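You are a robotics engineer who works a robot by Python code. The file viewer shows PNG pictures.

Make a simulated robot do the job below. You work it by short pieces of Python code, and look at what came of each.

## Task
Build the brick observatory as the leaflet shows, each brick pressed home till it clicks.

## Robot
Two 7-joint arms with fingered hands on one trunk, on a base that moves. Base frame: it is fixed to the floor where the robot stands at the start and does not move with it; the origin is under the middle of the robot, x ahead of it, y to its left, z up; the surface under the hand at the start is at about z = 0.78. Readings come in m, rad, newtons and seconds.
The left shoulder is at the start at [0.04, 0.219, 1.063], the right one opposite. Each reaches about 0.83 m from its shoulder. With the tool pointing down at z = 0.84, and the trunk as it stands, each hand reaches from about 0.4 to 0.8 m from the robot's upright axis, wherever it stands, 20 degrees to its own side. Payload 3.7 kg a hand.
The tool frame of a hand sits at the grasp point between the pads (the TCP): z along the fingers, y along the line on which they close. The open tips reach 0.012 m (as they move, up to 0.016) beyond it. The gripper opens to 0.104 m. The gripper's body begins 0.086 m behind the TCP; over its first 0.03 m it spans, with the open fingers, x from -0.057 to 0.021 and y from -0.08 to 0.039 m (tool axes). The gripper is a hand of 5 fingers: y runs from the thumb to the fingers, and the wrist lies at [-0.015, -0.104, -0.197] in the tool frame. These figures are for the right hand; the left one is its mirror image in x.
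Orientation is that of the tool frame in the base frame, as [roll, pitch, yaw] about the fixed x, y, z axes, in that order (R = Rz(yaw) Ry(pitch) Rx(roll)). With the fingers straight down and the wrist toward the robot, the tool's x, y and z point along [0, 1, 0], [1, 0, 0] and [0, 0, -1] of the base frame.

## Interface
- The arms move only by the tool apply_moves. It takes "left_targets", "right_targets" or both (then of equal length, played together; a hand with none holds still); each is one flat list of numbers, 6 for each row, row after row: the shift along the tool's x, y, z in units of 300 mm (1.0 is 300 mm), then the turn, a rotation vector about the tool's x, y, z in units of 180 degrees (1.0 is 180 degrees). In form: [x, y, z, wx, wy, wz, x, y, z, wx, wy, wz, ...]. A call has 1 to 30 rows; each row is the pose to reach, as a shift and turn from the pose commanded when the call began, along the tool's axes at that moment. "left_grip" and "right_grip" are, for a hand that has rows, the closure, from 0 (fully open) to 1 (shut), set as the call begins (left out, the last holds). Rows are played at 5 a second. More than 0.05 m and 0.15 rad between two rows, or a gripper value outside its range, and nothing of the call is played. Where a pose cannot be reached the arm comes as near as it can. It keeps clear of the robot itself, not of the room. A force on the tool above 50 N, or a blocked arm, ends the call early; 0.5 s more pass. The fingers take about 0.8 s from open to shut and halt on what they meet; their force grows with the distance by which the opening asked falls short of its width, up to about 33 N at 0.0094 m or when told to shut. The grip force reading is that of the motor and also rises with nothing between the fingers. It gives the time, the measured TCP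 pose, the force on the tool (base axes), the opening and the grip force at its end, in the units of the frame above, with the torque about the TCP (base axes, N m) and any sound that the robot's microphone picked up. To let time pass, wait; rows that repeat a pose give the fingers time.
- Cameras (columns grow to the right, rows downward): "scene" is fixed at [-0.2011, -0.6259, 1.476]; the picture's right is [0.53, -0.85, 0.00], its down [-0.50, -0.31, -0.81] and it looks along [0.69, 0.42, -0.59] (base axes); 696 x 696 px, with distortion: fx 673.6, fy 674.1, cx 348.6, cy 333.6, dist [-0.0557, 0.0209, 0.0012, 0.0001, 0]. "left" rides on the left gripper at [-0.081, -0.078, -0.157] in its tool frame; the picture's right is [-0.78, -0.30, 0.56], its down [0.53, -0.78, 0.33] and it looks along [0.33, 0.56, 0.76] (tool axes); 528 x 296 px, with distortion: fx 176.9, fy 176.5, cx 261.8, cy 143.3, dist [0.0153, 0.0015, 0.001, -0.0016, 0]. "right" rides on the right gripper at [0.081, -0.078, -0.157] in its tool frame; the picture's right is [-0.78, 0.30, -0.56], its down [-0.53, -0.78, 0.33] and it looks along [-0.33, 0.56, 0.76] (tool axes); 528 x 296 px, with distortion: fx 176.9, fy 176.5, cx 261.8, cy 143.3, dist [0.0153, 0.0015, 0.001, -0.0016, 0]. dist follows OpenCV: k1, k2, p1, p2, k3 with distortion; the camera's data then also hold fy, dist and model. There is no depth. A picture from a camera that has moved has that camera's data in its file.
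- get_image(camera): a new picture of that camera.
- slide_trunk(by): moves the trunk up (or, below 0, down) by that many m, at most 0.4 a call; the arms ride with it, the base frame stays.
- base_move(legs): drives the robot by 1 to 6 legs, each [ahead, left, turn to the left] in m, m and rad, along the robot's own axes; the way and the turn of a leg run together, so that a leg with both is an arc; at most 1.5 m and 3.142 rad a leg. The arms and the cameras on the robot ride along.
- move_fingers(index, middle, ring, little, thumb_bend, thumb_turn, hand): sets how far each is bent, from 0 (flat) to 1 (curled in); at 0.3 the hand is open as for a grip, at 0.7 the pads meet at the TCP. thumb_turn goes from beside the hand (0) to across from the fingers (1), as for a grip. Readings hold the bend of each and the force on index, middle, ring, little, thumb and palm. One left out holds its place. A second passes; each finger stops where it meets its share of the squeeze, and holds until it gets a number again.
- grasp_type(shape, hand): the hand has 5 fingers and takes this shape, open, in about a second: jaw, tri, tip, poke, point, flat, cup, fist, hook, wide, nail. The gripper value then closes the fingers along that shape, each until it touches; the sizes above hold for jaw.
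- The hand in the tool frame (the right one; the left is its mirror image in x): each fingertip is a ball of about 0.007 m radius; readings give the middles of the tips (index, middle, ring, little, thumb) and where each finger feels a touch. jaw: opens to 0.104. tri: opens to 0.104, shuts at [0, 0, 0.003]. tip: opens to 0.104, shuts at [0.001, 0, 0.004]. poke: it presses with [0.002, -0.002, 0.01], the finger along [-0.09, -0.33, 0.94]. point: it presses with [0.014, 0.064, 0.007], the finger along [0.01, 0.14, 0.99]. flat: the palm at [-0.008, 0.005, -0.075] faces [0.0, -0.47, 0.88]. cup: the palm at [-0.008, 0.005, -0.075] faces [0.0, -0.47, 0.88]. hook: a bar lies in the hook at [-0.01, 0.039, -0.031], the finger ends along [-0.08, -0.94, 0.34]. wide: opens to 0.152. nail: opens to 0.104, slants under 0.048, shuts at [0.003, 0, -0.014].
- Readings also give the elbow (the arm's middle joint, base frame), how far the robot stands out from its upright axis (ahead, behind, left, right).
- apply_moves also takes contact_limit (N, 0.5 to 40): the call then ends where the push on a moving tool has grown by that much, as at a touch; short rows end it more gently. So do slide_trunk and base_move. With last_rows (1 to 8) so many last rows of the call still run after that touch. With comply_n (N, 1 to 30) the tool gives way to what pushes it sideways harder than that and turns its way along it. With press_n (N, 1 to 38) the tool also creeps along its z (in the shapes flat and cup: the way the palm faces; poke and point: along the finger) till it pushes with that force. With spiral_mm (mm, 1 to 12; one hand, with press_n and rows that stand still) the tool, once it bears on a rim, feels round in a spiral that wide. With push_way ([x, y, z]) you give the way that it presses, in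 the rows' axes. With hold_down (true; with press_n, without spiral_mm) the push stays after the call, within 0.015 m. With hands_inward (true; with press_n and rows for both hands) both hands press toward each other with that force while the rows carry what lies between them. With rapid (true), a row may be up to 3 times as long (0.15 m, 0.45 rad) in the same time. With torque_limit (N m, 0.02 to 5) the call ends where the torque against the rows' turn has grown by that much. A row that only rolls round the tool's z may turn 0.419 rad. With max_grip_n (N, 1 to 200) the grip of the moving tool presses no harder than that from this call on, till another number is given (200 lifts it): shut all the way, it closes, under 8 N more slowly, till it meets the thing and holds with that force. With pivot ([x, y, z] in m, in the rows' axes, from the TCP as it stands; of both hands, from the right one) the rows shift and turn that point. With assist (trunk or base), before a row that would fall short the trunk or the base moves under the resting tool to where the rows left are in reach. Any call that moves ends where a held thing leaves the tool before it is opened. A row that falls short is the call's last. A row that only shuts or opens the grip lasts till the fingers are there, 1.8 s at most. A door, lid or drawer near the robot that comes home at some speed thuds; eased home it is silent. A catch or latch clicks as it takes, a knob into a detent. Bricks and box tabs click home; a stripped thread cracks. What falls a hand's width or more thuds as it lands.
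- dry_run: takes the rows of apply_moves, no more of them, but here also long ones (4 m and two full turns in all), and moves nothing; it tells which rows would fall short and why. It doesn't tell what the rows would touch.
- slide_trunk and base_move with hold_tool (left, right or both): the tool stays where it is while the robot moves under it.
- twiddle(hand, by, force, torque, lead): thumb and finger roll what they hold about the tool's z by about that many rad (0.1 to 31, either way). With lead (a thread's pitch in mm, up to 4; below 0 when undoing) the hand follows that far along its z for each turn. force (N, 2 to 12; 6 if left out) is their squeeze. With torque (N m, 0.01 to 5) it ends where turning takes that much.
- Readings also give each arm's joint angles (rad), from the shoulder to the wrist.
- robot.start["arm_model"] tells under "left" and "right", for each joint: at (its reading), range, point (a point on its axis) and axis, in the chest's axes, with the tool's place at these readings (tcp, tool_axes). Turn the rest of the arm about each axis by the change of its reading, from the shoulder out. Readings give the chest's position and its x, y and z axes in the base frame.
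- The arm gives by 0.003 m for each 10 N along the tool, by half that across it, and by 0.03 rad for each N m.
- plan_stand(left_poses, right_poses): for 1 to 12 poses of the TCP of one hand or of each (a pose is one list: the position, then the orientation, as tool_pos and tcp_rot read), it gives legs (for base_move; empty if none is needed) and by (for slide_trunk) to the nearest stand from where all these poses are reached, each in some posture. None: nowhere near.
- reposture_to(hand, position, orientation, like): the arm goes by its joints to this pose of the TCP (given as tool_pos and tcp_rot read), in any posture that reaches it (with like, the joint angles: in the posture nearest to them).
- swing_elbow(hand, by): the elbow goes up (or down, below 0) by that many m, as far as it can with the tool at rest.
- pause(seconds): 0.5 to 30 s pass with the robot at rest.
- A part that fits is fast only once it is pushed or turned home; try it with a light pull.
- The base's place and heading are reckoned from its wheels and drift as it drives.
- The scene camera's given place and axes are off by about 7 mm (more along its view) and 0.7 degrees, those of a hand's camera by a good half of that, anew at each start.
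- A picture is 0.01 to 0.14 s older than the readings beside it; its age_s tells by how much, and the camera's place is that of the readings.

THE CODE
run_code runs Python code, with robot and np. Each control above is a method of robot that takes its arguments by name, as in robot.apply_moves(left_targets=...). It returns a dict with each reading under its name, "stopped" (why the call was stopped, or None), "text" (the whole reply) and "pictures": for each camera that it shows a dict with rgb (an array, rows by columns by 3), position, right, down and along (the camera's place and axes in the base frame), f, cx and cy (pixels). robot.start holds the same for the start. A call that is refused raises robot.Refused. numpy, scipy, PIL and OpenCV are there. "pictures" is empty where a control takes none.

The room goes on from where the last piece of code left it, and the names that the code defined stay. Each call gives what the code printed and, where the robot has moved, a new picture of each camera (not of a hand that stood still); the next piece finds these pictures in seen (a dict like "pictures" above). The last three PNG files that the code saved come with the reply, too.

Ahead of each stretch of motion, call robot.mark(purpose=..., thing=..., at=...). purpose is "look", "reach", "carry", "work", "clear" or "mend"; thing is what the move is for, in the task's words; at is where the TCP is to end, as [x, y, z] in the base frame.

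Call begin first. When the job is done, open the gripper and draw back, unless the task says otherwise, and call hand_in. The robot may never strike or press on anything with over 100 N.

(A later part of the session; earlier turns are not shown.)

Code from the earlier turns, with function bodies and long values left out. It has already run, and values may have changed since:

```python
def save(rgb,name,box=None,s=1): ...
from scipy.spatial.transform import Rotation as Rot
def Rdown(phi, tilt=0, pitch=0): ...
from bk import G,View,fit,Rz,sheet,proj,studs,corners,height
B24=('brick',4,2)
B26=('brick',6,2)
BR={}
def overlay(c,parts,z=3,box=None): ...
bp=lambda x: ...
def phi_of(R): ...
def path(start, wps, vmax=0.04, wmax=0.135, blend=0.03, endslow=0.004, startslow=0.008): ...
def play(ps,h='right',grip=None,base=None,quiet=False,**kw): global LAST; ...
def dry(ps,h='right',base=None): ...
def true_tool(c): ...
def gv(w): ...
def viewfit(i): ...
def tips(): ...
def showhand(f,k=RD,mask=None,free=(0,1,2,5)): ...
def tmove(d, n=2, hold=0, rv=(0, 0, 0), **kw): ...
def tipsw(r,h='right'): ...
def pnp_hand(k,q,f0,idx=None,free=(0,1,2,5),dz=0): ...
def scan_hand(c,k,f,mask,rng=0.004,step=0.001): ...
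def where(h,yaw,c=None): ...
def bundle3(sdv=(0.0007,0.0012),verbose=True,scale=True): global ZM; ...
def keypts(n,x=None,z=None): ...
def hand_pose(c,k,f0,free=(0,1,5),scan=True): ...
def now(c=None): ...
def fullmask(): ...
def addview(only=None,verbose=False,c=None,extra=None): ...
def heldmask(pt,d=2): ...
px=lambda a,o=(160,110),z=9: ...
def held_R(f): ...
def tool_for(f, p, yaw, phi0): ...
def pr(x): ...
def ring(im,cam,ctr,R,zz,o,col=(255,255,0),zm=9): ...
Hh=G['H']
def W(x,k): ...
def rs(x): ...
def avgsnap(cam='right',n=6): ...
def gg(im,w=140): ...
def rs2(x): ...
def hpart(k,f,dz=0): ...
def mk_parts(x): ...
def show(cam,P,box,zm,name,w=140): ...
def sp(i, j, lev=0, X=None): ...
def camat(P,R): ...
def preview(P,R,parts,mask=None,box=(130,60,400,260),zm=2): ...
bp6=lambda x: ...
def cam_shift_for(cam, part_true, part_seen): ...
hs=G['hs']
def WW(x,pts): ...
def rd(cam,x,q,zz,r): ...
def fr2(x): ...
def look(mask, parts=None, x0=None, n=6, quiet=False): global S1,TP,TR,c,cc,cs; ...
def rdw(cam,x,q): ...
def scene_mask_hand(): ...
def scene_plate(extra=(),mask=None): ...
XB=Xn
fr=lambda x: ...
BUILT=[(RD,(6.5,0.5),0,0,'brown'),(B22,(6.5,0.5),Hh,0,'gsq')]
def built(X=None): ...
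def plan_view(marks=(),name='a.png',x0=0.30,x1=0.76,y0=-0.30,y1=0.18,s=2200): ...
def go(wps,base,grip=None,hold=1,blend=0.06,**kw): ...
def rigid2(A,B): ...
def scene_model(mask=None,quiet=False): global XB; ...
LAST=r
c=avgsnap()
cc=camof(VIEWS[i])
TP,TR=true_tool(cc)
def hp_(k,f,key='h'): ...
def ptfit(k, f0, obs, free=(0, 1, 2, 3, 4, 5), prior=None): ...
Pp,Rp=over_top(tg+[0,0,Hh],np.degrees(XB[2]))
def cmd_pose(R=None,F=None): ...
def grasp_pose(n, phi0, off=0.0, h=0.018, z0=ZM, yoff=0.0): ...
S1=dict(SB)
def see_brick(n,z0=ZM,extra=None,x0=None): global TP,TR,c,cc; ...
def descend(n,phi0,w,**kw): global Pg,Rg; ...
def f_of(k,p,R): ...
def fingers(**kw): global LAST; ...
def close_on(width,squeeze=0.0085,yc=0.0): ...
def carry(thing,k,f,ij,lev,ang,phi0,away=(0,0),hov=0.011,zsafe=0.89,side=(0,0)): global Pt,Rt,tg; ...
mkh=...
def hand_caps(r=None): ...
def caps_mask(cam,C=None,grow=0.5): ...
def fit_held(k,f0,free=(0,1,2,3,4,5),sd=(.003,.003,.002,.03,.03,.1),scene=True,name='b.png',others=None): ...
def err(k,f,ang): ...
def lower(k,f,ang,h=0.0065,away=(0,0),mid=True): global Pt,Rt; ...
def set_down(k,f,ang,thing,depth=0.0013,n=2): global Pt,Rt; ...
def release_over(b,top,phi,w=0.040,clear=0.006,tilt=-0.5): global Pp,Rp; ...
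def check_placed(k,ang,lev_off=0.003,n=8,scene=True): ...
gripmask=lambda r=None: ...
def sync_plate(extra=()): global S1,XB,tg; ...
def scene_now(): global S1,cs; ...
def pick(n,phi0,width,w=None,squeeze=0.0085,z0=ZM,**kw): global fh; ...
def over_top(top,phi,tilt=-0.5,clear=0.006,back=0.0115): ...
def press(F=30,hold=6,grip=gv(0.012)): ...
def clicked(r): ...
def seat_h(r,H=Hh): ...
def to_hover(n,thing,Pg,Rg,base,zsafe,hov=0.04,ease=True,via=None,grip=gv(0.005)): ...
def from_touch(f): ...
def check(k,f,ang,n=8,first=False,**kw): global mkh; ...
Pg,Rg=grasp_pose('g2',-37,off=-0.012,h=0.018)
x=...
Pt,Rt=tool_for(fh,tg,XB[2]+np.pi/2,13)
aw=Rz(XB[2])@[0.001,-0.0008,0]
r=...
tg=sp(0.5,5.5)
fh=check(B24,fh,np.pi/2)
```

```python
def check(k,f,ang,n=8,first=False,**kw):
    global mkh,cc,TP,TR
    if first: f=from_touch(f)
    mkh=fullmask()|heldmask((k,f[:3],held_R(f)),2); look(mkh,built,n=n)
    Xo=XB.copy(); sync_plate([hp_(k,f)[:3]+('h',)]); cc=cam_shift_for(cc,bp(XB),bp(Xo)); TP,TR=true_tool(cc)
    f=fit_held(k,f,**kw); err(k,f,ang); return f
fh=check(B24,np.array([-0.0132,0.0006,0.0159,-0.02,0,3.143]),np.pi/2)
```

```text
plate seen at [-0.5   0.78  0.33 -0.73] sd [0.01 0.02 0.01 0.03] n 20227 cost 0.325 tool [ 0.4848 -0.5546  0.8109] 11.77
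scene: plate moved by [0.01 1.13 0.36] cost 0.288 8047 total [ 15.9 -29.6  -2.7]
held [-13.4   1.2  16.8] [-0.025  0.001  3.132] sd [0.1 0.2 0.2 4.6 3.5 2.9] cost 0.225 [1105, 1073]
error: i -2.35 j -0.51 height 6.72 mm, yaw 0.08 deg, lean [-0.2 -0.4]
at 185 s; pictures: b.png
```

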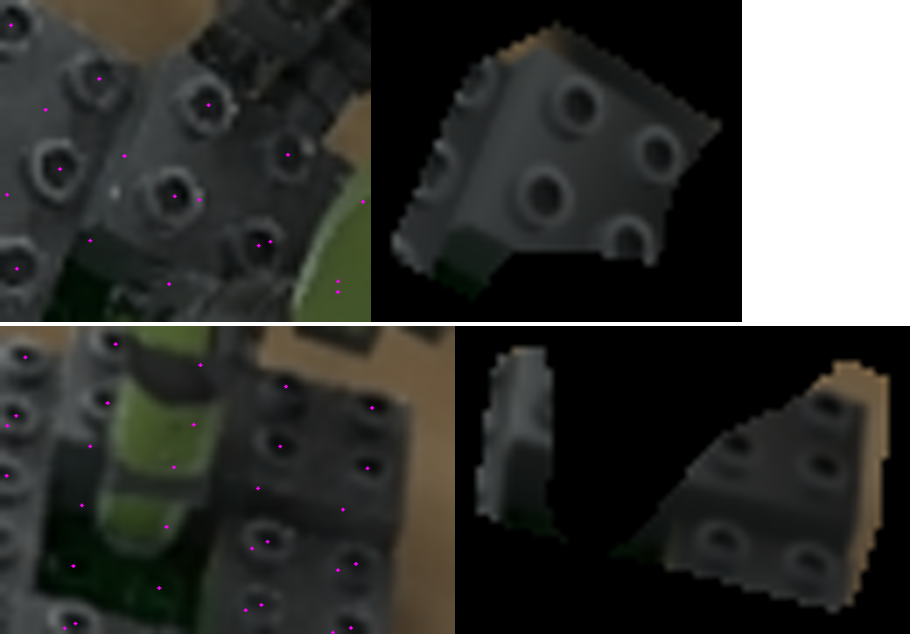

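```python
Pt,Rt=tool_for(fh,tg,XB[2]+np.pi/2,13); robot.mark(purpose='work',thing='press the fourth grey 2x4 brick home (step 4)',at=Pt.tolist())
Pt=Pt+Rz(XB[2])@[0.0001,0.0001,0]
r=play([(Pt+[0,0,0.0062],Rt),(Pt+[0,0,0.004],Rt),(Pt+[0,0,0.0013],Rt)],base=(TP,TR)); b=(Pt+[0,0,0.0013],Rt)
def over_top(top,phi,tilt=-0.5,clear=0.006,back=0.0255,pitch=4):
    # two fingertips over the middle of the studs, the thumb a little higher and behind
    R=Rdown(phi,tilt=tilt,pitch=pitch); return np.array(top)+[0,0,hs+clear]-R@[0,back,0.012],R
def release_over(b,top,phi,w=0.040,clear=0.006,**kw):
    global Pp,Rp
    Pp,Rp=over_top(top,phi,clear=clear,**kw)
    ps=[(b[0]+[0,0,0.002],b[1]),(b[0]+[0,0,0.004],b[1])]+path((b[0]+[0,0,0.004],b[1]),[(np.r_[b[0][:2],Pp[2]],b[1]),(Pp,Rp)],blend=0.008,startslow=0.008,endslow=0.006)
    return play(ps,base=b,grip=gv(w))
r=release_over(b,tg+[0,0,Hh],np.degrees(XB[2]),w=0.038,back=0.0245)
def placed(k,ang,**kw):
    look(fullmask()|heldmask((k,TR.T@(tg-TP),TR.T@Rz(XB[2]+ang)),3),built,n=1,quiet=True)
    sync_plate([(k,tg,Rz(XB[2]+ang),'h')]); f=check_placed(k,ang,**kw); print('press pose off by',(Pp-TP)*1000,'tips',[LAST['right_fingertips'][i] for i in(0,1,4)]); return f
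f=placed(B24,np.pi/2)
```

```text
t=186.3 stop=None pos=[ 0.4831 -0.5522  0.8072] phi=12.10 tilt=[1.64 0.11] F=[0.1, -0.1, 1.9] T=[-0.01, -0.02, 0.04] w=0.0275 gf=6.9 ff=[3.3, 4.2, 0.1, 0.0, 7.3, 0.0] q=[1.55, 1.524, -1.792, 0.878, 2.236, -0.979, -0.972] el=[0.1534, -0.4197, 1.0565]
    right_touch : [[0.005, 0.0175, 0.0054], [-0.0109, 0.0173, 0.0047], None, None, [-0.0005, -0.0143, 0.0042]]
    right joints allow a turn about the tool's z of : [2.618, -0.349]
t=187.9 stop=None pos=[ 0.4635 -0.5719  0.8295] phi=12.30 tilt=[ 3.99 -0.46] F=[-0.2, 0.4, -0.4] T=[-0.03, 0.02, 0.03] w=0.0382 gf=0.1 ff=[0.0, 0.0, 0.0, 0.1, 0.0, 0.0] q=[1.6, 1.543, -1.73, 0.84, 2.115, -1.098, -0.962] el=[0.1502, -0.4209, 1.0608]
    right joints allow a turn about the tool's z of : [2.793, -0.175]
scene: plate moved by [-0.49 -0.67 -0.29] cost 0.28 7604 total [ 15.4 -30.2  -3. ]
plate seen at [-0.21 -0.41 -0.19 -0.61] sd [0.02 0.02 0.02 0.04] n 14622 cost 0.334 tool [ 0.4641 -0.5716  0.8299] 12.52
held [-0.  24.5 37.8] [-0.057  0.027 -0.009] sd [0.1 0.2 0.1 5.1 3.5 2.8] cost 0.199 [1437, 1011]
error: i 0.09 j -0.65 height 3.23 mm, yaw 0.70 deg, lean [ 0.9 -0.9]
press pose off by [-0.8478 -0.3564  0.1118] tips [[0.0077, 0.026, 0.004], [-0.0091, 0.026, 0.0036], [-0.0005, -0.0276, 0.0025]]
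at 188 s; pictures: scene, right, b.png
```

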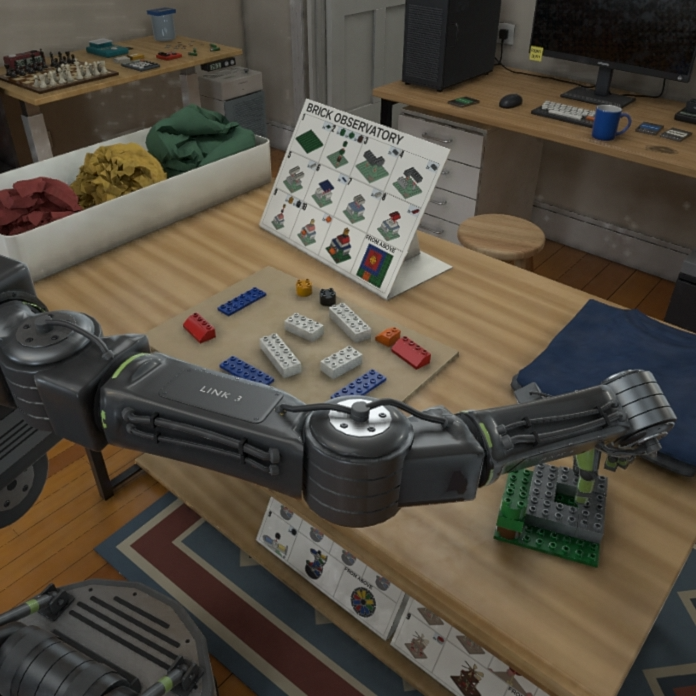

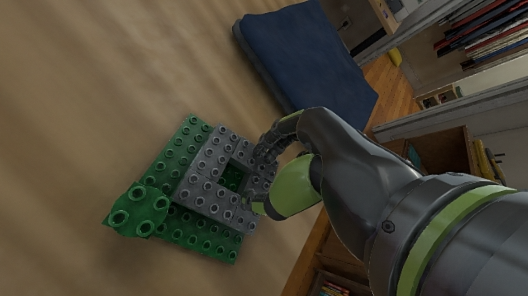

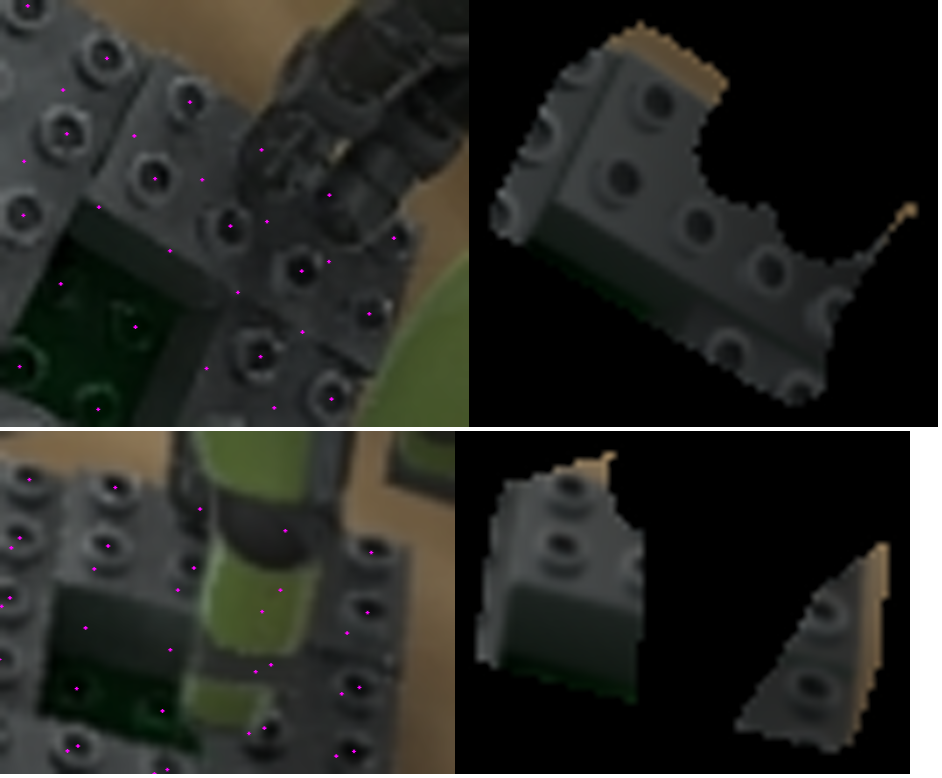

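```python
def press(F=30,hold=6,grip=None,H=Hh,k=B24,ang=0):
    r=tmove([0,0,0],n=1,hold=hold,press_n=F,grip=grip,push_way=(Rp.T@[0,0,-1.]).round(4).tolist())
    look(fullmask()|heldmask((k,TR.T@(tg-TP),TR.T@Rz(XB[2]+ang)),3),built,n=3); print('touch over seat',seat_h(r,H),'tips',[r['right_fingertips'][i] for i in(0,1,4)]); return r
r=press(30,ang=np.pi/2)
```

```text
t=189.9 stop=None pos=[ 0.4648 -0.5708  0.82  ] phi=12.23 tilt=[ 2.73 -0.86] F=[-3.2, -1.6, 30.3] T=[-0.02, -0.44, -0.01] w=0.0377 gf=0.0 ff=[11.0, 16.6, 0.0, 0.1, 5.6, 0.1] q=[1.55, 1.527, -1.747, 0.808, 2.203, -1.052, -1.014] el=[0.1539, -0.4205, 1.0583]
    left_mean force : [0.17, -0.25, -0.16]
    right_mean force : [-0.93, -1.05, 18.85]
    right_touch : [[0.0057, 0.0256, 0.0077], [-0.0106, 0.0274, 0.0087], None, None, [0.0041, -0.0311, 0.0116]]
    right joints allow a turn about the tool's z of : [2.618, -0.175]
plate seen at [-0.33 -0.15 -0.09 -1.06] sd [0.02 0.02 0.02 0.04] n 15647 cost 0.32 tool [ 0.4653 -0.5706  0.8213] 12.3
touch over seat [np.float64(2.0), np.float64(1.2), np.float64(0.8)] tips [[0.008, 0.0238, 0.0039], [-0.0089, 0.0255, 0.0034], [-0.0005, -0.0276, 0.0025]]
at 190 s; pictures: scene, right, left
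```

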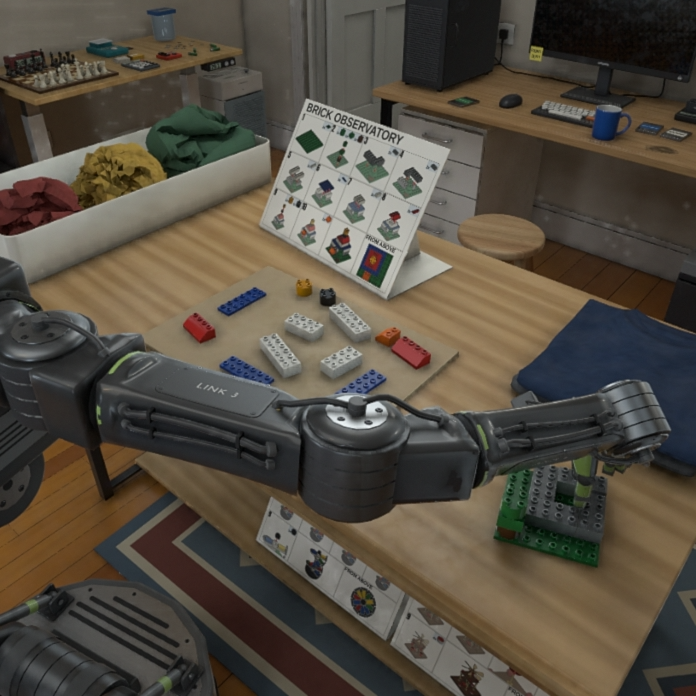

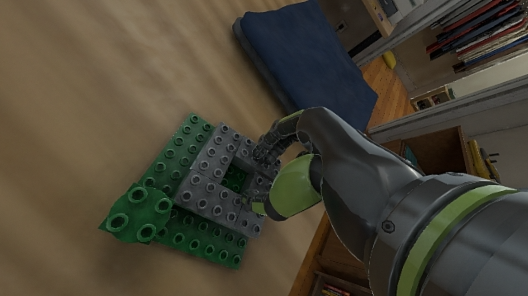

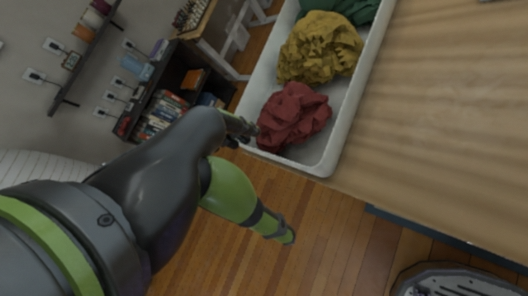

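```python
r=tmove([0,0,0],n=1,hold=4,rv=(0.08,0,0),pivot=[0,0.026,0.008],press_n=34,push_way=(Rp.T@[0,0,-1.]).round(4).tolist())
Rp=Rp@Rot.from_rotvec([0.08,0,0]).as_matrix()
look(fullmask()|heldmask((B24,TR.T@(tg-TP),TR.T@Rz(XB[2]+np.pi/2)),3),built,n=3); print('touch over seat',seat_h(r),'tips',[r['right_fingertips'][i] for i in(0,1,4)])
```

```text
t=191.4 stop=None pos=[ 0.4639 -0.5715  0.8224] phi=12.00 tilt=[ 6.05 -0.92] F=[-6.7, -2.4, 35.0] T=[0.01, -0.89, 0.03] w=0.0369 gf=0.1 ff=[14.1, 25.2, 0.1, 0.0, 0.0, 0.0] q=[1.562, 1.487, -1.74, 0.764, 2.131, -1.101, -0.976] el=[0.1681, -0.4162, 1.0574]
    left_mean force : [0.21, -0.1, 0.05]
    right_mean force : [-5.18, -2.52, 35.21]
    right_touch : [[0.0063, 0.0278, 0.0082], [-0.01, 0.0282, 0.0088], None, None, None]
    right joints allow a turn about the tool's z of : [2.618, -0.175]
plate seen at [-0.27  0.15 -0.12 -0.71] sd [0.02 0.02 0.02 0.04] n 15155 cost 0.353 tool [ 0.4651 -0.5711  0.823 ] 12.11
touch over seat [np.float64(1.5), np.float64(1.1)] tips [[0.0088, 0.025, 0.0043], [-0.0089, 0.0255, 0.0034], [-0.0005, -0.0276, 0.0025]]
at 191 s; pictures: scene, right
```

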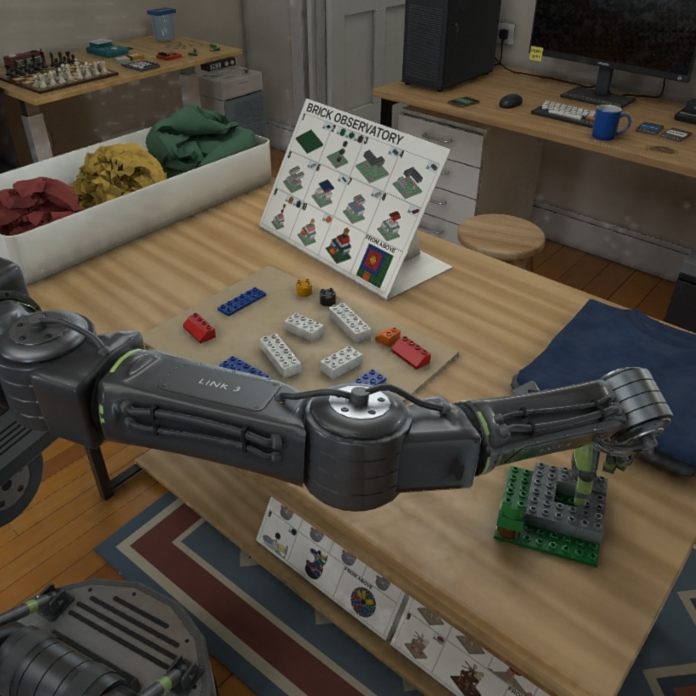

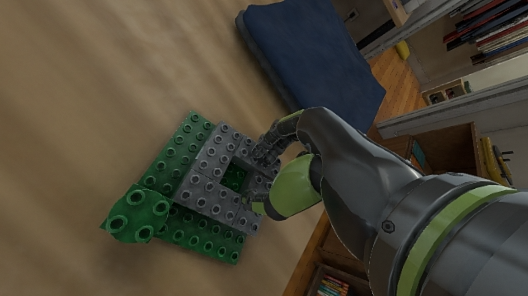

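```python
sync_plate([(B24,tg,Rz(XB[2]+np.pi/2),'h')]); f=check_placed(B24,np.pi/2,0.001,n=16)
_,p,R,_=hp_(B24,f); print('bottom corners over seat',[(round(float(a),1),round(float(b_),1),round(float(z_),1)) for a,b_,z_ in np.c_[(-(corners(B24)[:4]@R.T+p-tg)@Rz(XB[2]))[:,:2]/G['p']+[0.5,5.5],((corners(B24)[:4]@R.T+p-tg)[:,2])*1000]])
P=built()[-3:]+[(B24,tg,Rz(XB[2]+np.pi/2),'h')]
c2=dict(cc); c2['rgb']=gg(c['rgb'],90); save(overlay(c2,P,10,(205,125,295,215)),'a.png')
c2=dict(S1); c2['rgb']=gg(S1['rgb'],120); save(overlay(c2,P,12,(535,455,615,525)),'c.png')
```

```text
scene: plate moved by [ 0.12 -0.08 -0.02] cost 0.291 8029 total [ 15.5 -30.3  -3. ]
plate seen at [-0.4   0.24 -0.1  -0.66] sd [0.02 0.02 0.02 0.04] n 15345 cost 0.336 tool [ 0.4652 -0.5712  0.8229] 12.09
held [-0.4 24.6 31.7] [-0.01   0.015 -0.001] sd [0.1 0.2 0.2 5.1 3.9 3.6] cost 0.219 [1311, 1050]
error: i -0.27 j -0.24 height 1.64 mm, yaw -0.14 deg, lean [5.4 1.2]
bottom corners over seat [(-0.5, 7.5, 0.2), (-0.5, 3.5, 0.1), (1.5, 3.5, 3.1), (1.5, 7.5, 3.2)]
at 191 s; pictures: b.png, a.png, c.png
```

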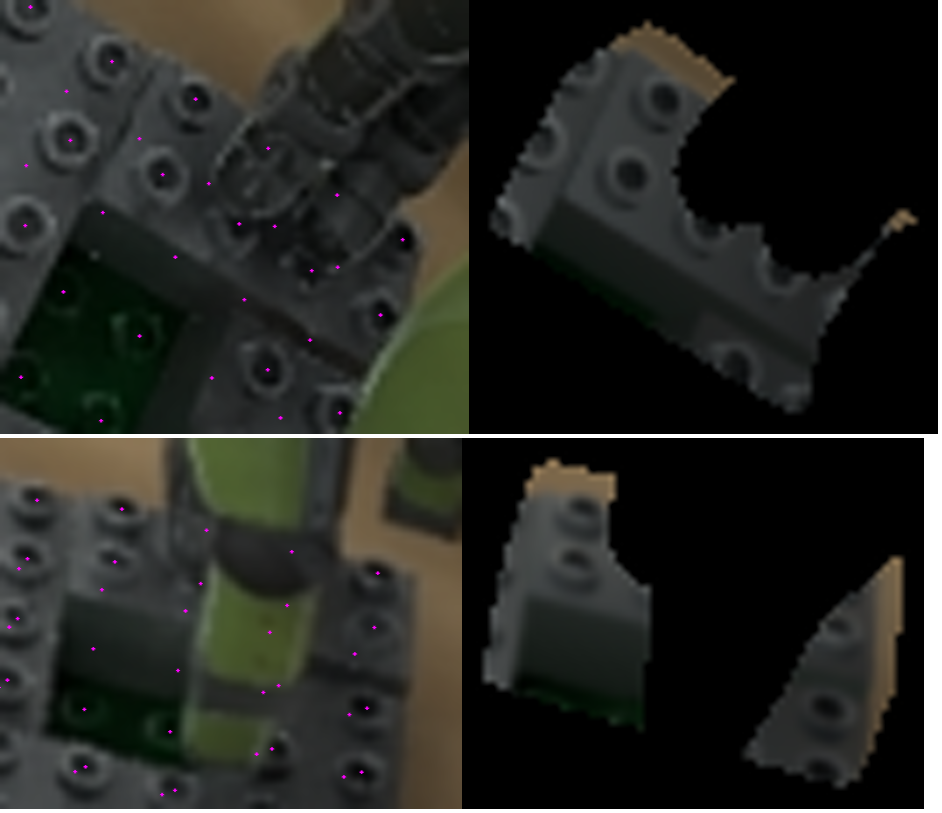

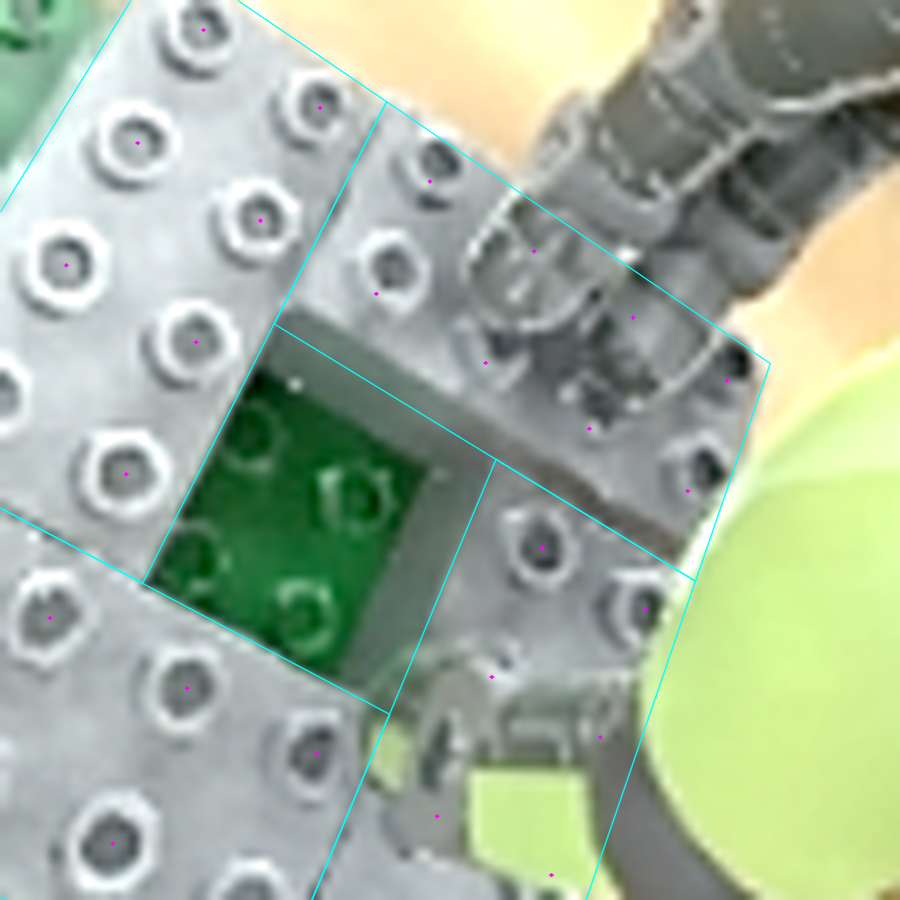

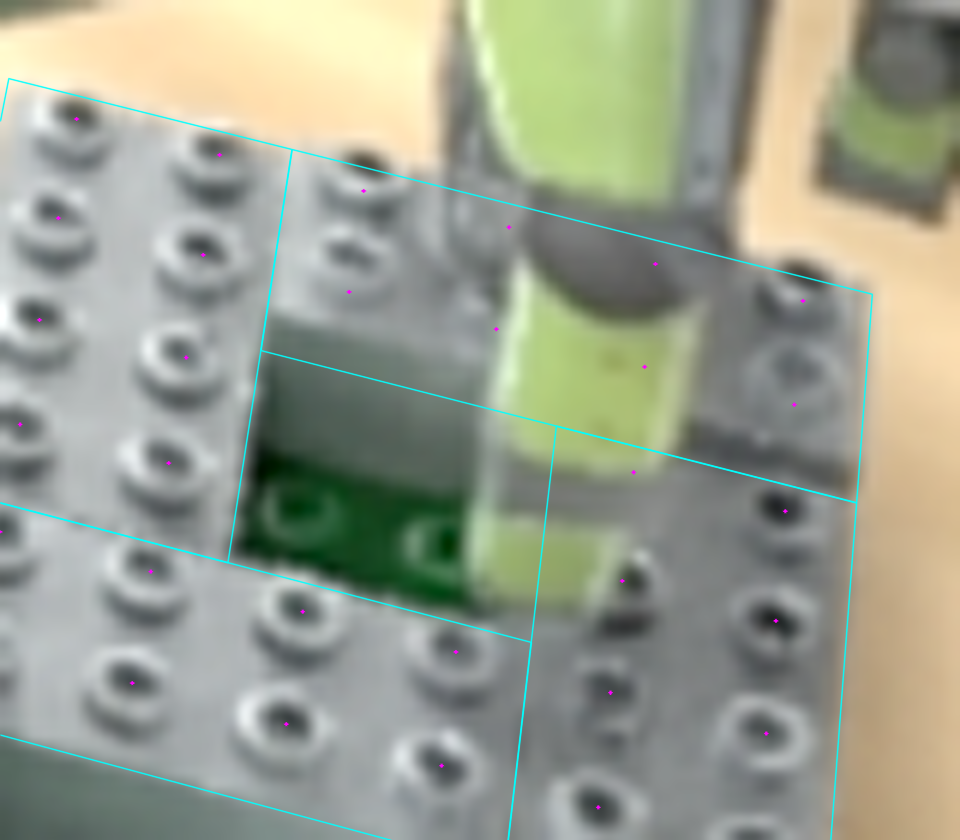

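```python
r=tmove(Rp.T@(-0.005*Rdown(12.3)[:,1]),n=2,hold=3,press_n=32,push_way=(Rp.T@[0,0,-1.]).round(4).tolist())
look(fullmask()|heldmask((B24,TR.T@(tg-TP),TR.T@Rz(XB[2]+np.pi/2)),3),built,n=3); print('touch over seat',seat_h(r),'tips',[r['right_fingertips'][i] for i in(0,1,4)])
def corners_up(k,f):
    _,p,R,_=hp_(k,f); X=corners(k)[:4]@R.T+p-tg; print('bottom corners (di,dj,mm over seat)',[(round(float(a),1),round(float(b_),1),round(float(z_),1)) for a,b_,z_ in np.c_[(-X@Rz(XB[2]))[:,:2]/G['p'],X[:,2]*1000]])
sync_plate([(B24,tg,Rz(XB[2]+np.pi/2),'h')]); f=check_placed(B24,np.pi/2,0.0005,n=10); corners_up(B24,f)
```

```text
t=192.9 stop=None pos=[ 0.4602 -0.5712  0.8226] phi=12.00 tilt=[ 6.05 -0.92] F=[-5.5, -1.6, 30.1] T=[0.01, -0.87, 0.0] w=0.0389 gf=0.1 ff=[10.9, 25.0, 0.0, 0.0, 0.1, 0.1] q=[1.566, 1.506, -1.735, 0.787, 2.121, -1.103, -0.969] el=[0.1598, -0.4182, 1.0597]
    left_mean force : [0.12, -0.05, 0.0]
    right_mean force : [-5.56, -1.76, 31.48]
    right_touch : [[0.0073, 0.0321, 0.0095], [-0.0092, 0.0315, 0.0096], None, None, None]
    right joints allow a turn about the tool's z of : [2.618, -0.175]
plate seen at [-0.28  0.15 -0.03 -0.64] sd [0.02 0.02 0.02 0.04] n 14369 cost 0.322 tool [ 0.4608 -0.5723  0.8233] 12.0
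touch over seat [np.float64(0.1), np.float64(0.3)] tips [[0.0091, 0.0276, 0.0034], [-0.0083, 0.0275, 0.0043], [-0.0005, -0.0276, 0.0025]]
scene: plate moved by [ 0.11  0.05 -0.01] cost 0.278 7804 total [ 15.6 -30.3  -3. ]
plate seen at [-0.38  0.11 -0.02 -0.63] sd [0.02 0.02 0.02 0.04] n 14648 cost 0.338 tool [ 0.4609 -0.5723  0.8233] 11.99
held [-0.2 29.1 32.8] [-0.056  0.016 -0.001] sd [0.1 0.2 0.2 5.2 3.5 3.1] cost 0.199 [1305, 961]
error: i -0.09 j -0.17 height 0.45 mm, yaw -0.23 deg, lean [2.8 0.6]
bottom corners (di,dj,mm over seat) [(-1.0, 2.0, -0.3), (-1.0, -2.0, -0.3), (1.0, -2.0, 1.2), (1.0, 2.0, 1.2)]
at 193 s; pictures: scene, right, b.png
```

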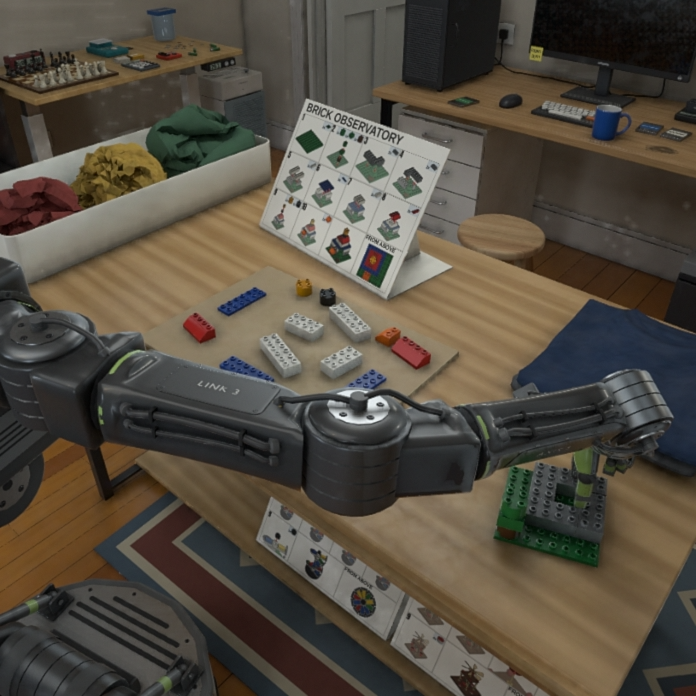

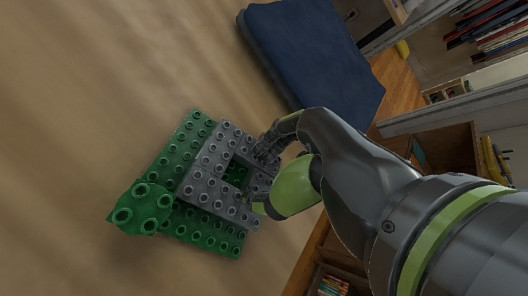

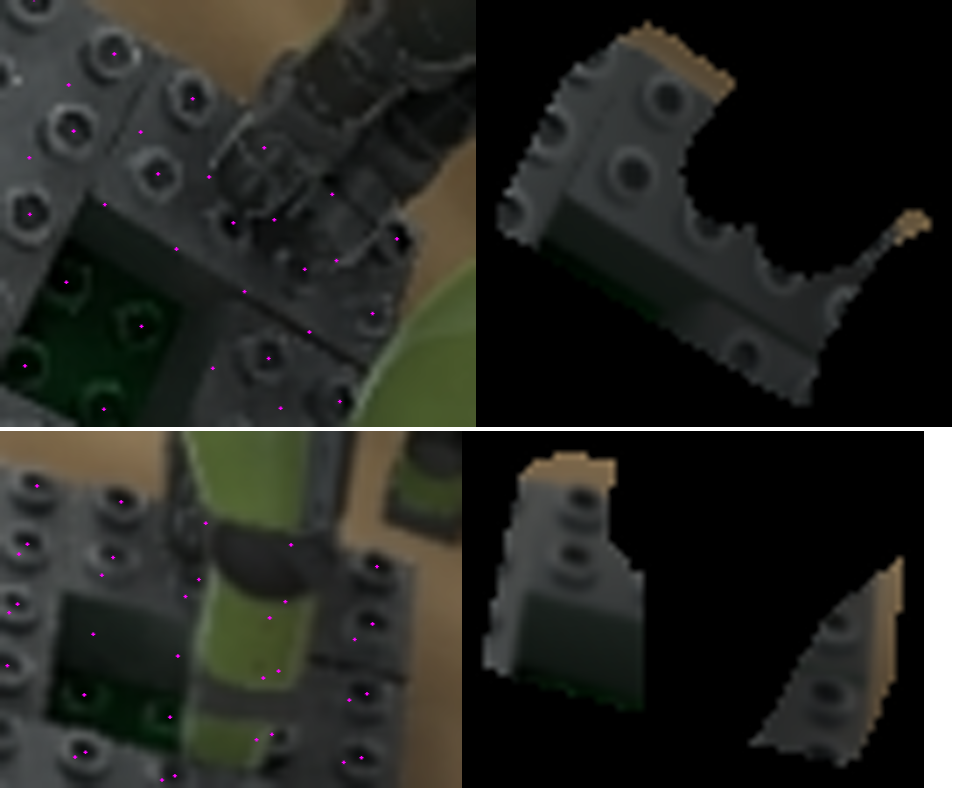

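```python
r=tmove(Rp.T@(-0.005*Rdown(12.3)[:,1]),n=2,hold=2,press_n=32,push_way=(Rp.T@[0,0,-1.]).round(4).tolist())
look(fullmask()|heldmask((B24,TR.T@(tg-TP),TR.T@Rz(XB[2]+np.pi/2)),3),built,n=3); print('touch over seat',seat_h(r),'tips',[r['right_fingertips'][i] for i in(0,1,4)])
sync_plate([(B24,tg,Rz(XB[2]+np.pi/2),'h')]); f=check_placed(B24,np.pi/2,0.0002,n=10); corners_up(B24,f)
```

```text
t=194.3 stop=None pos=[ 0.4605 -0.572   0.821 ] phi=11.99 tilt=[ 5.76 -1.15] F=[-0.9, -1.6, 31.2] T=[0.04, -0.99, -0.05] w=0.0396 gf=0.1 ff=[9.0, 23.1, 0.1, 0.0, 0.0, 0.0] q=[1.56, 1.518, -1.733, 0.803, 2.126, -1.093, -0.97] el=[0.1552, -0.419, 1.0603]
    left_mean force : [0.07, 0.25, -0.08]
    right_mean force : [-0.69, -1.93, 30.47]
    right_touch : [[0.0064, 0.0319, 0.007], [-0.0096, 0.0315, 0.0096], None, None, None]
    right joints allow a turn about the tool's z of : [2.618, -0.175]
    heard : click
plate seen at [ 0.72 -0.36 -0.12 -0.73] sd [0.02 0.02 0.02 0.04] n 14378 cost 0.327 tool [ 0.4598 -0.5721  0.8222] 12.06
touch over seat [np.float64(1.6), np.float64(-0.6)] tips [[0.0091, 0.0276, 0.0034], [-0.0095, 0.0282, 0.0038], [-0.0005, -0.0276, 0.0025]]
scene: plate moved by [-0.02  0.04 -0.02] cost 0.281 7670 total [ 15.6 -30.2  -3. ]
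plate seen at [ 0.74 -0.4  -0.09 -0.74] sd [0.02 0.02 0.02 0.04] n 14554 cost 0.334 tool [ 0.4598 -0.5721  0.8222] 12.03
held [-0.3 29.6 32.3] [-0.08   0.023 -0.005] sd [0.1 0.1 0.1 4.4 3.2 2.8] cost 0.19 [1287, 952]
error: i 0.22 j -0.36 height -0.11 mm, yaw 0.09 deg, lean [1.2 0.1]
bottom corners (di,dj,mm over seat) [(-1.0, 2.0, -0.5), (-1.0, -2.0, -0.3), (1.0, -2.0, 0.3), (1.0, 2.0, 0.1)]
at 194 s; pictures: scene, b.png
```

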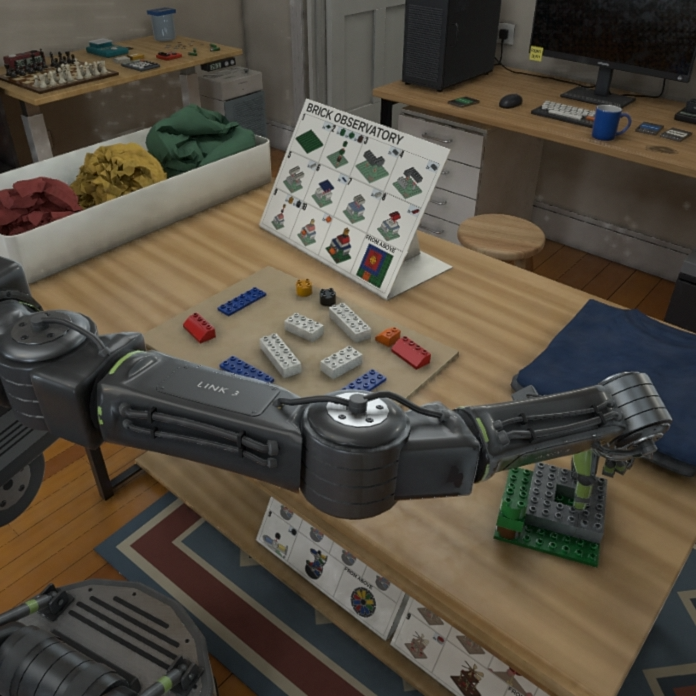

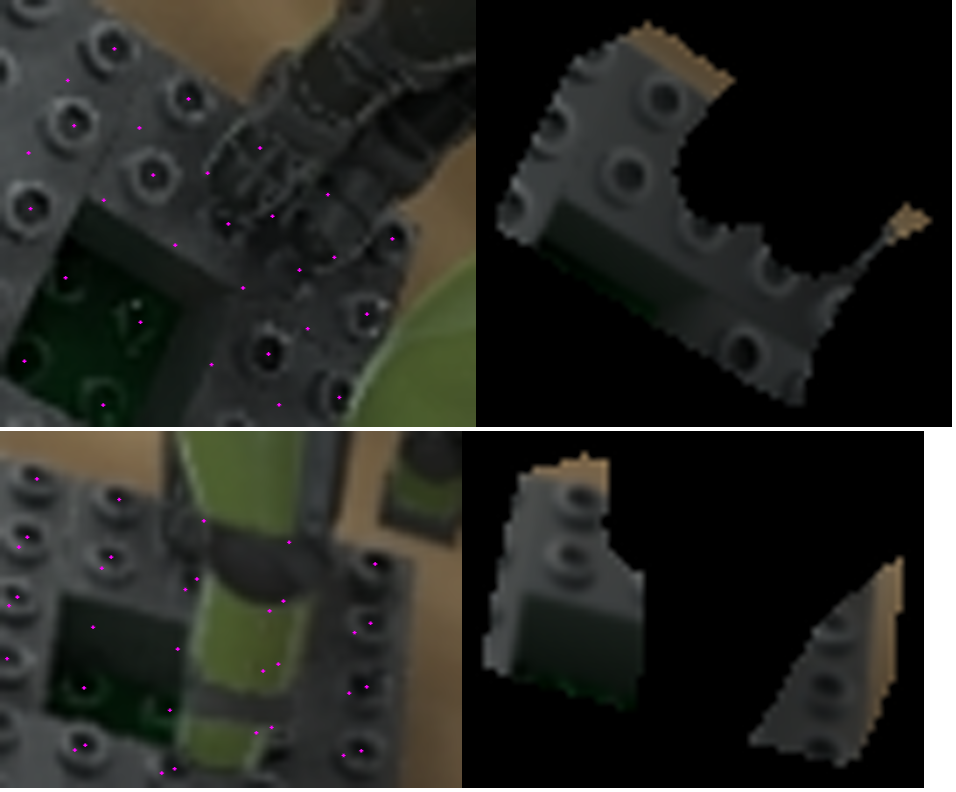

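```python
BUILT.append((B24,(0.5,5.5),0,np.pi/2,'gD'))
def to_hover(n,thing,Pg,Rg,base,zsafe,hov=0.04,ease=True,via=None,grip=None,back=0.0):
    robot.mark(purpose='reach',thing=thing,at=Pg.tolist())
    p0=base[0]; d=Pg[:2]-p0[:2]; u=d/np.linalg.norm(d); pre=[]; yv=Rdown(phi_of(base[1]))[:,1]
    if ease: pre=[(p0+[0,0,z_]-y_*back*yv,base[1]) for z_,y_ in((0.006,0.3),(0.012,0.7),(0.021,1))]
    st=pre[-1] if pre else base
    w=[(np.r_[st[0][:2],max(st[0][2]+0.03,zsafe)],base[1])]+([] if via is None else via)+[(np.r_[Pg[:2]-0.03*u,max(0.885,Pg[2]+hov+0.03)],Rg),(Pg+[0,0,hov],Rg)]
    ps=pre+path(st,w,blend=0.05,startslow=0.012); t=dry(ps,base=base)
    if 'every row is in reach' not in t: print('NOT MOVED:',t); return None
    print(len(ps),'rows'); return play(ps+[ps[-1]],base=base,grip=grip)
Pg,Rg=grasp_pose('w6a',-28,off=0,h=0.0185)
b=cmd_pose(Rp); b=(b[0]-0.005*Rdown(12.3)[:,1],b[1])
r=to_hover('w6a','white 2x6 brick',Pg,Rg,b,0.885,back=-0.002)
if r and not r['stopped']: scene_now(); x=see_brick('w6a')
```

```text
21 rows
t=199.4 stop=None pos=[ 0.5002 -0.0554  0.8393] phi=-27.84 tilt=[ 0.15 -0.46] F=[0.3, 0.0, 0.0] T=[-0.02, 0.01, 0.03] w=0.0377 gf=0.2 ff=[0.1, 0.1, 0.1, 0.1, 0.0, 0.0] q=[1.578, 0.838, -1.667, 2.155, 0.915, -1.71, 1.887] el=[0.3386, -0.3044, 1.0618]
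    right joints allow a turn about the tool's z of : [1.222, -4.538]
scene: plate moved by [-0.59 -0.47 -0.15] cost 0.292 10512 -> total from start [ 15.  -30.7  -3.2]
w6a moved [-0.07  1.24  0.17  0.29] cost 0.359 n 2360 tool [ 0.5011 -0.0566  0.8398] -27.92
at 199 s; pictures: scene, right, left, c.png, a.png
```

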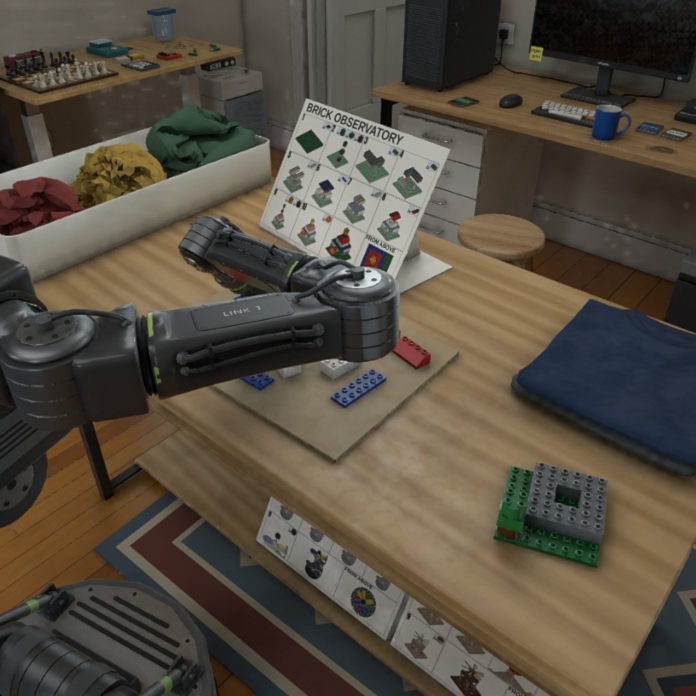

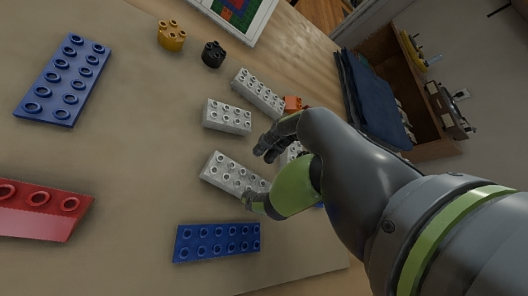

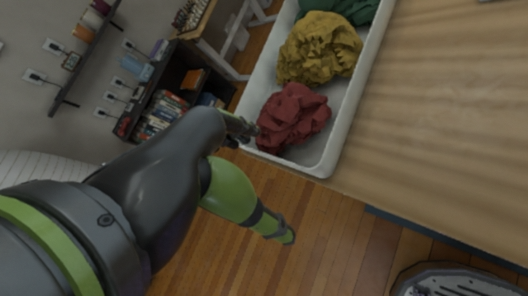

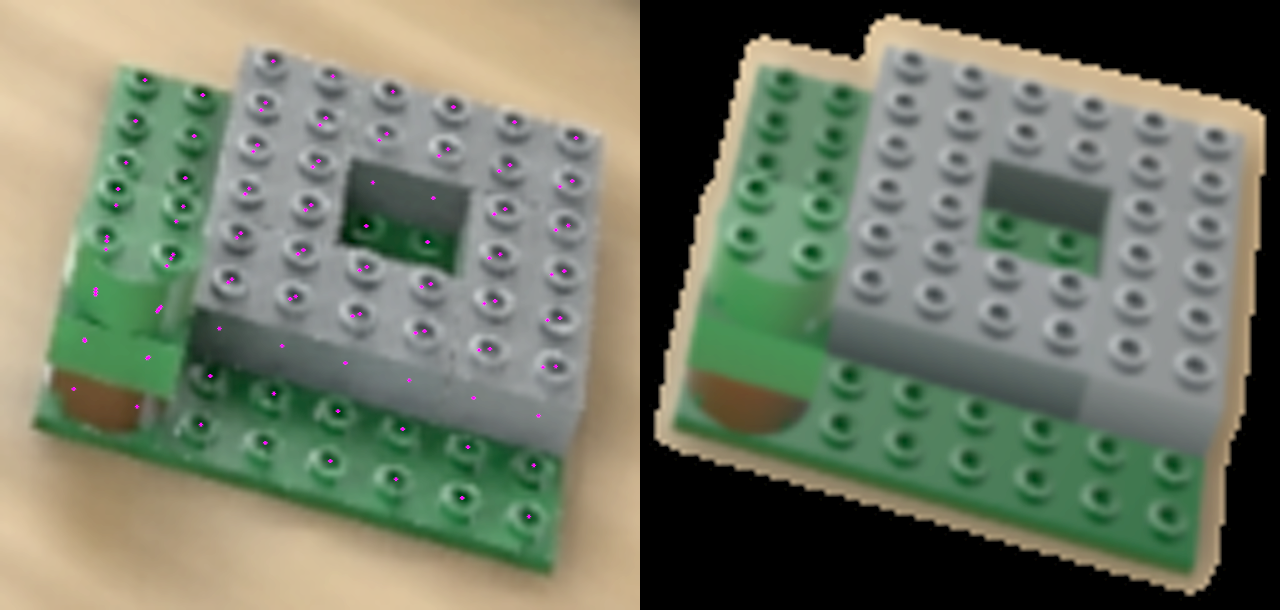

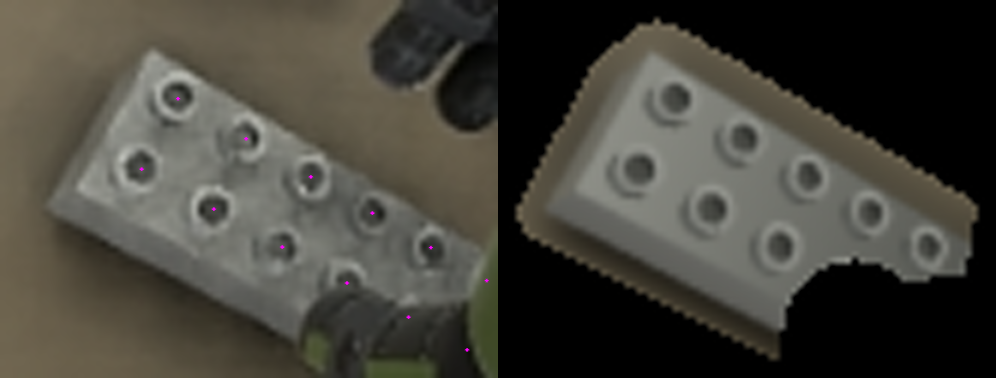

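```python
BR['w6a']['x']=x
if pick('w6a',-28,0.0315,off=0,h=0.0185):
    fh[5]+=0.04; fh=from_touch(fh)
    r=carry('white 2x6 brick, onto the wall by the tree (step 5)',B26,fh,(4.5,4.5),Hh,np.pi/2,15,away=(-0.002,0.005),side=(-0.002,0.003),hov=0.012,zsafe=0.895)
    fh=check(B26,fh,np.pi/2,first=True)
```

```text
4 rows
t=200.5 stop=None pos=[ 0.4975 -0.0545  0.8039] phi=-27.95 tilt=[-0.15  0.  ] F=[-0.4, 0.1, -0.3] T=[0.0, 0.0, 0.01] w=0.041 gf=0.1 ff=[0.0, 0.0, 0.0, 0.0, 0.0, 0.0] q=[1.503, 0.827, -1.716, 2.152, 0.819, -1.672, 1.937] el=[0.3388, -0.3033, 1.0414]
    right joints allow a turn about the tool's z of : [1.222, -4.538]
w6a moved [-0.07 -0.7   0.2   0.75] cost 0.404 n 2477 tool [ 0.4975 -0.0551  0.8043] -27.99
in tool [-0.0012  0.0013  0.0183  0.0039  0.      3.1355]
t=201.7 stop=None pos=[ 0.4968 -0.0532  0.8043] phi=-27.95 tilt=[-0.15  0.  ] F=[1.0, 0.2, 1.7] T=[-0.01, -0.01, 0.01] w=0.0279 gf=6.0 ff=[3.2, 3.1, 0.1, 0.0, 5.8, 0.1] q=[1.504, 0.827, -1.714, 2.154, 0.82, -1.672, 1.937] el=[0.3388, -0.3033, 1.0414]
    left_mean force : [0.1, 0.15, -0.15]
    right_mean force : [0.08, -0.21, 0.38]
    right_touch : [[0.0065, 0.0162, 0.0054], [-0.0106, 0.016, 0.004], None, None, [0.0009, -0.0155, 0.0036]]
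     [0.58, 0.59, 0.95, 0.97, 0.63, 1.0] [[0.0058, 0.0209, 0.0039], [-0.0106, 0.0206, 0.004], [0.0019, -0.0209, 0.0034]]
20 rows
t=207.1 stop=None pos=[ 0.4224 -0.5684  0.8317] phi=14.11 tilt=[0.09 0.06] F=[0.1, -0.3, -0.6] T=[-0.02, 0.02, -0.01] w=0.0279 gf=5.9 ff=[2.8, 2.7, 0.1, 0.0, 5.6, 0.0] q=[1.731, 1.71, -1.817, 1.005, 2.131, -1.089, -1.005] el=[0.098, -0.4264, 1.0533]
    right_touch : [[0.0069, 0.0159, 0.0051], [-0.0113, 0.0147, 0.0053], None, None, [-0.0001, -0.0156, 0.0043]]
    right joints allow a turn about the tool's z of : [3.142, -0.524]
plate seen at [-2.04 -0.13 -0.   -0.03] sd [0.04 0.03 0.02 0.07] n 7604 cost 0.37 tool [ 0.4243 -0.5686  0.8323] 14.08
scene: plate moved by [0.21 0.21 0.11] cost 0.155 4160 total [ 15.2 -30.5  -3.1]
held [-1.7 -0.7 17.5] [-0.032 -0.017  3.16 ] sd [0.1 0.1 0.1 2.8 2.5 1.7] cost 0.458 [2149, 1107]
error: i -2.87 j 4.78 height 8.63 mm, yaw 0.90 deg, lean [-2.   0.5]
at 207 s; pictures: scene, right, a.png, b.png
```

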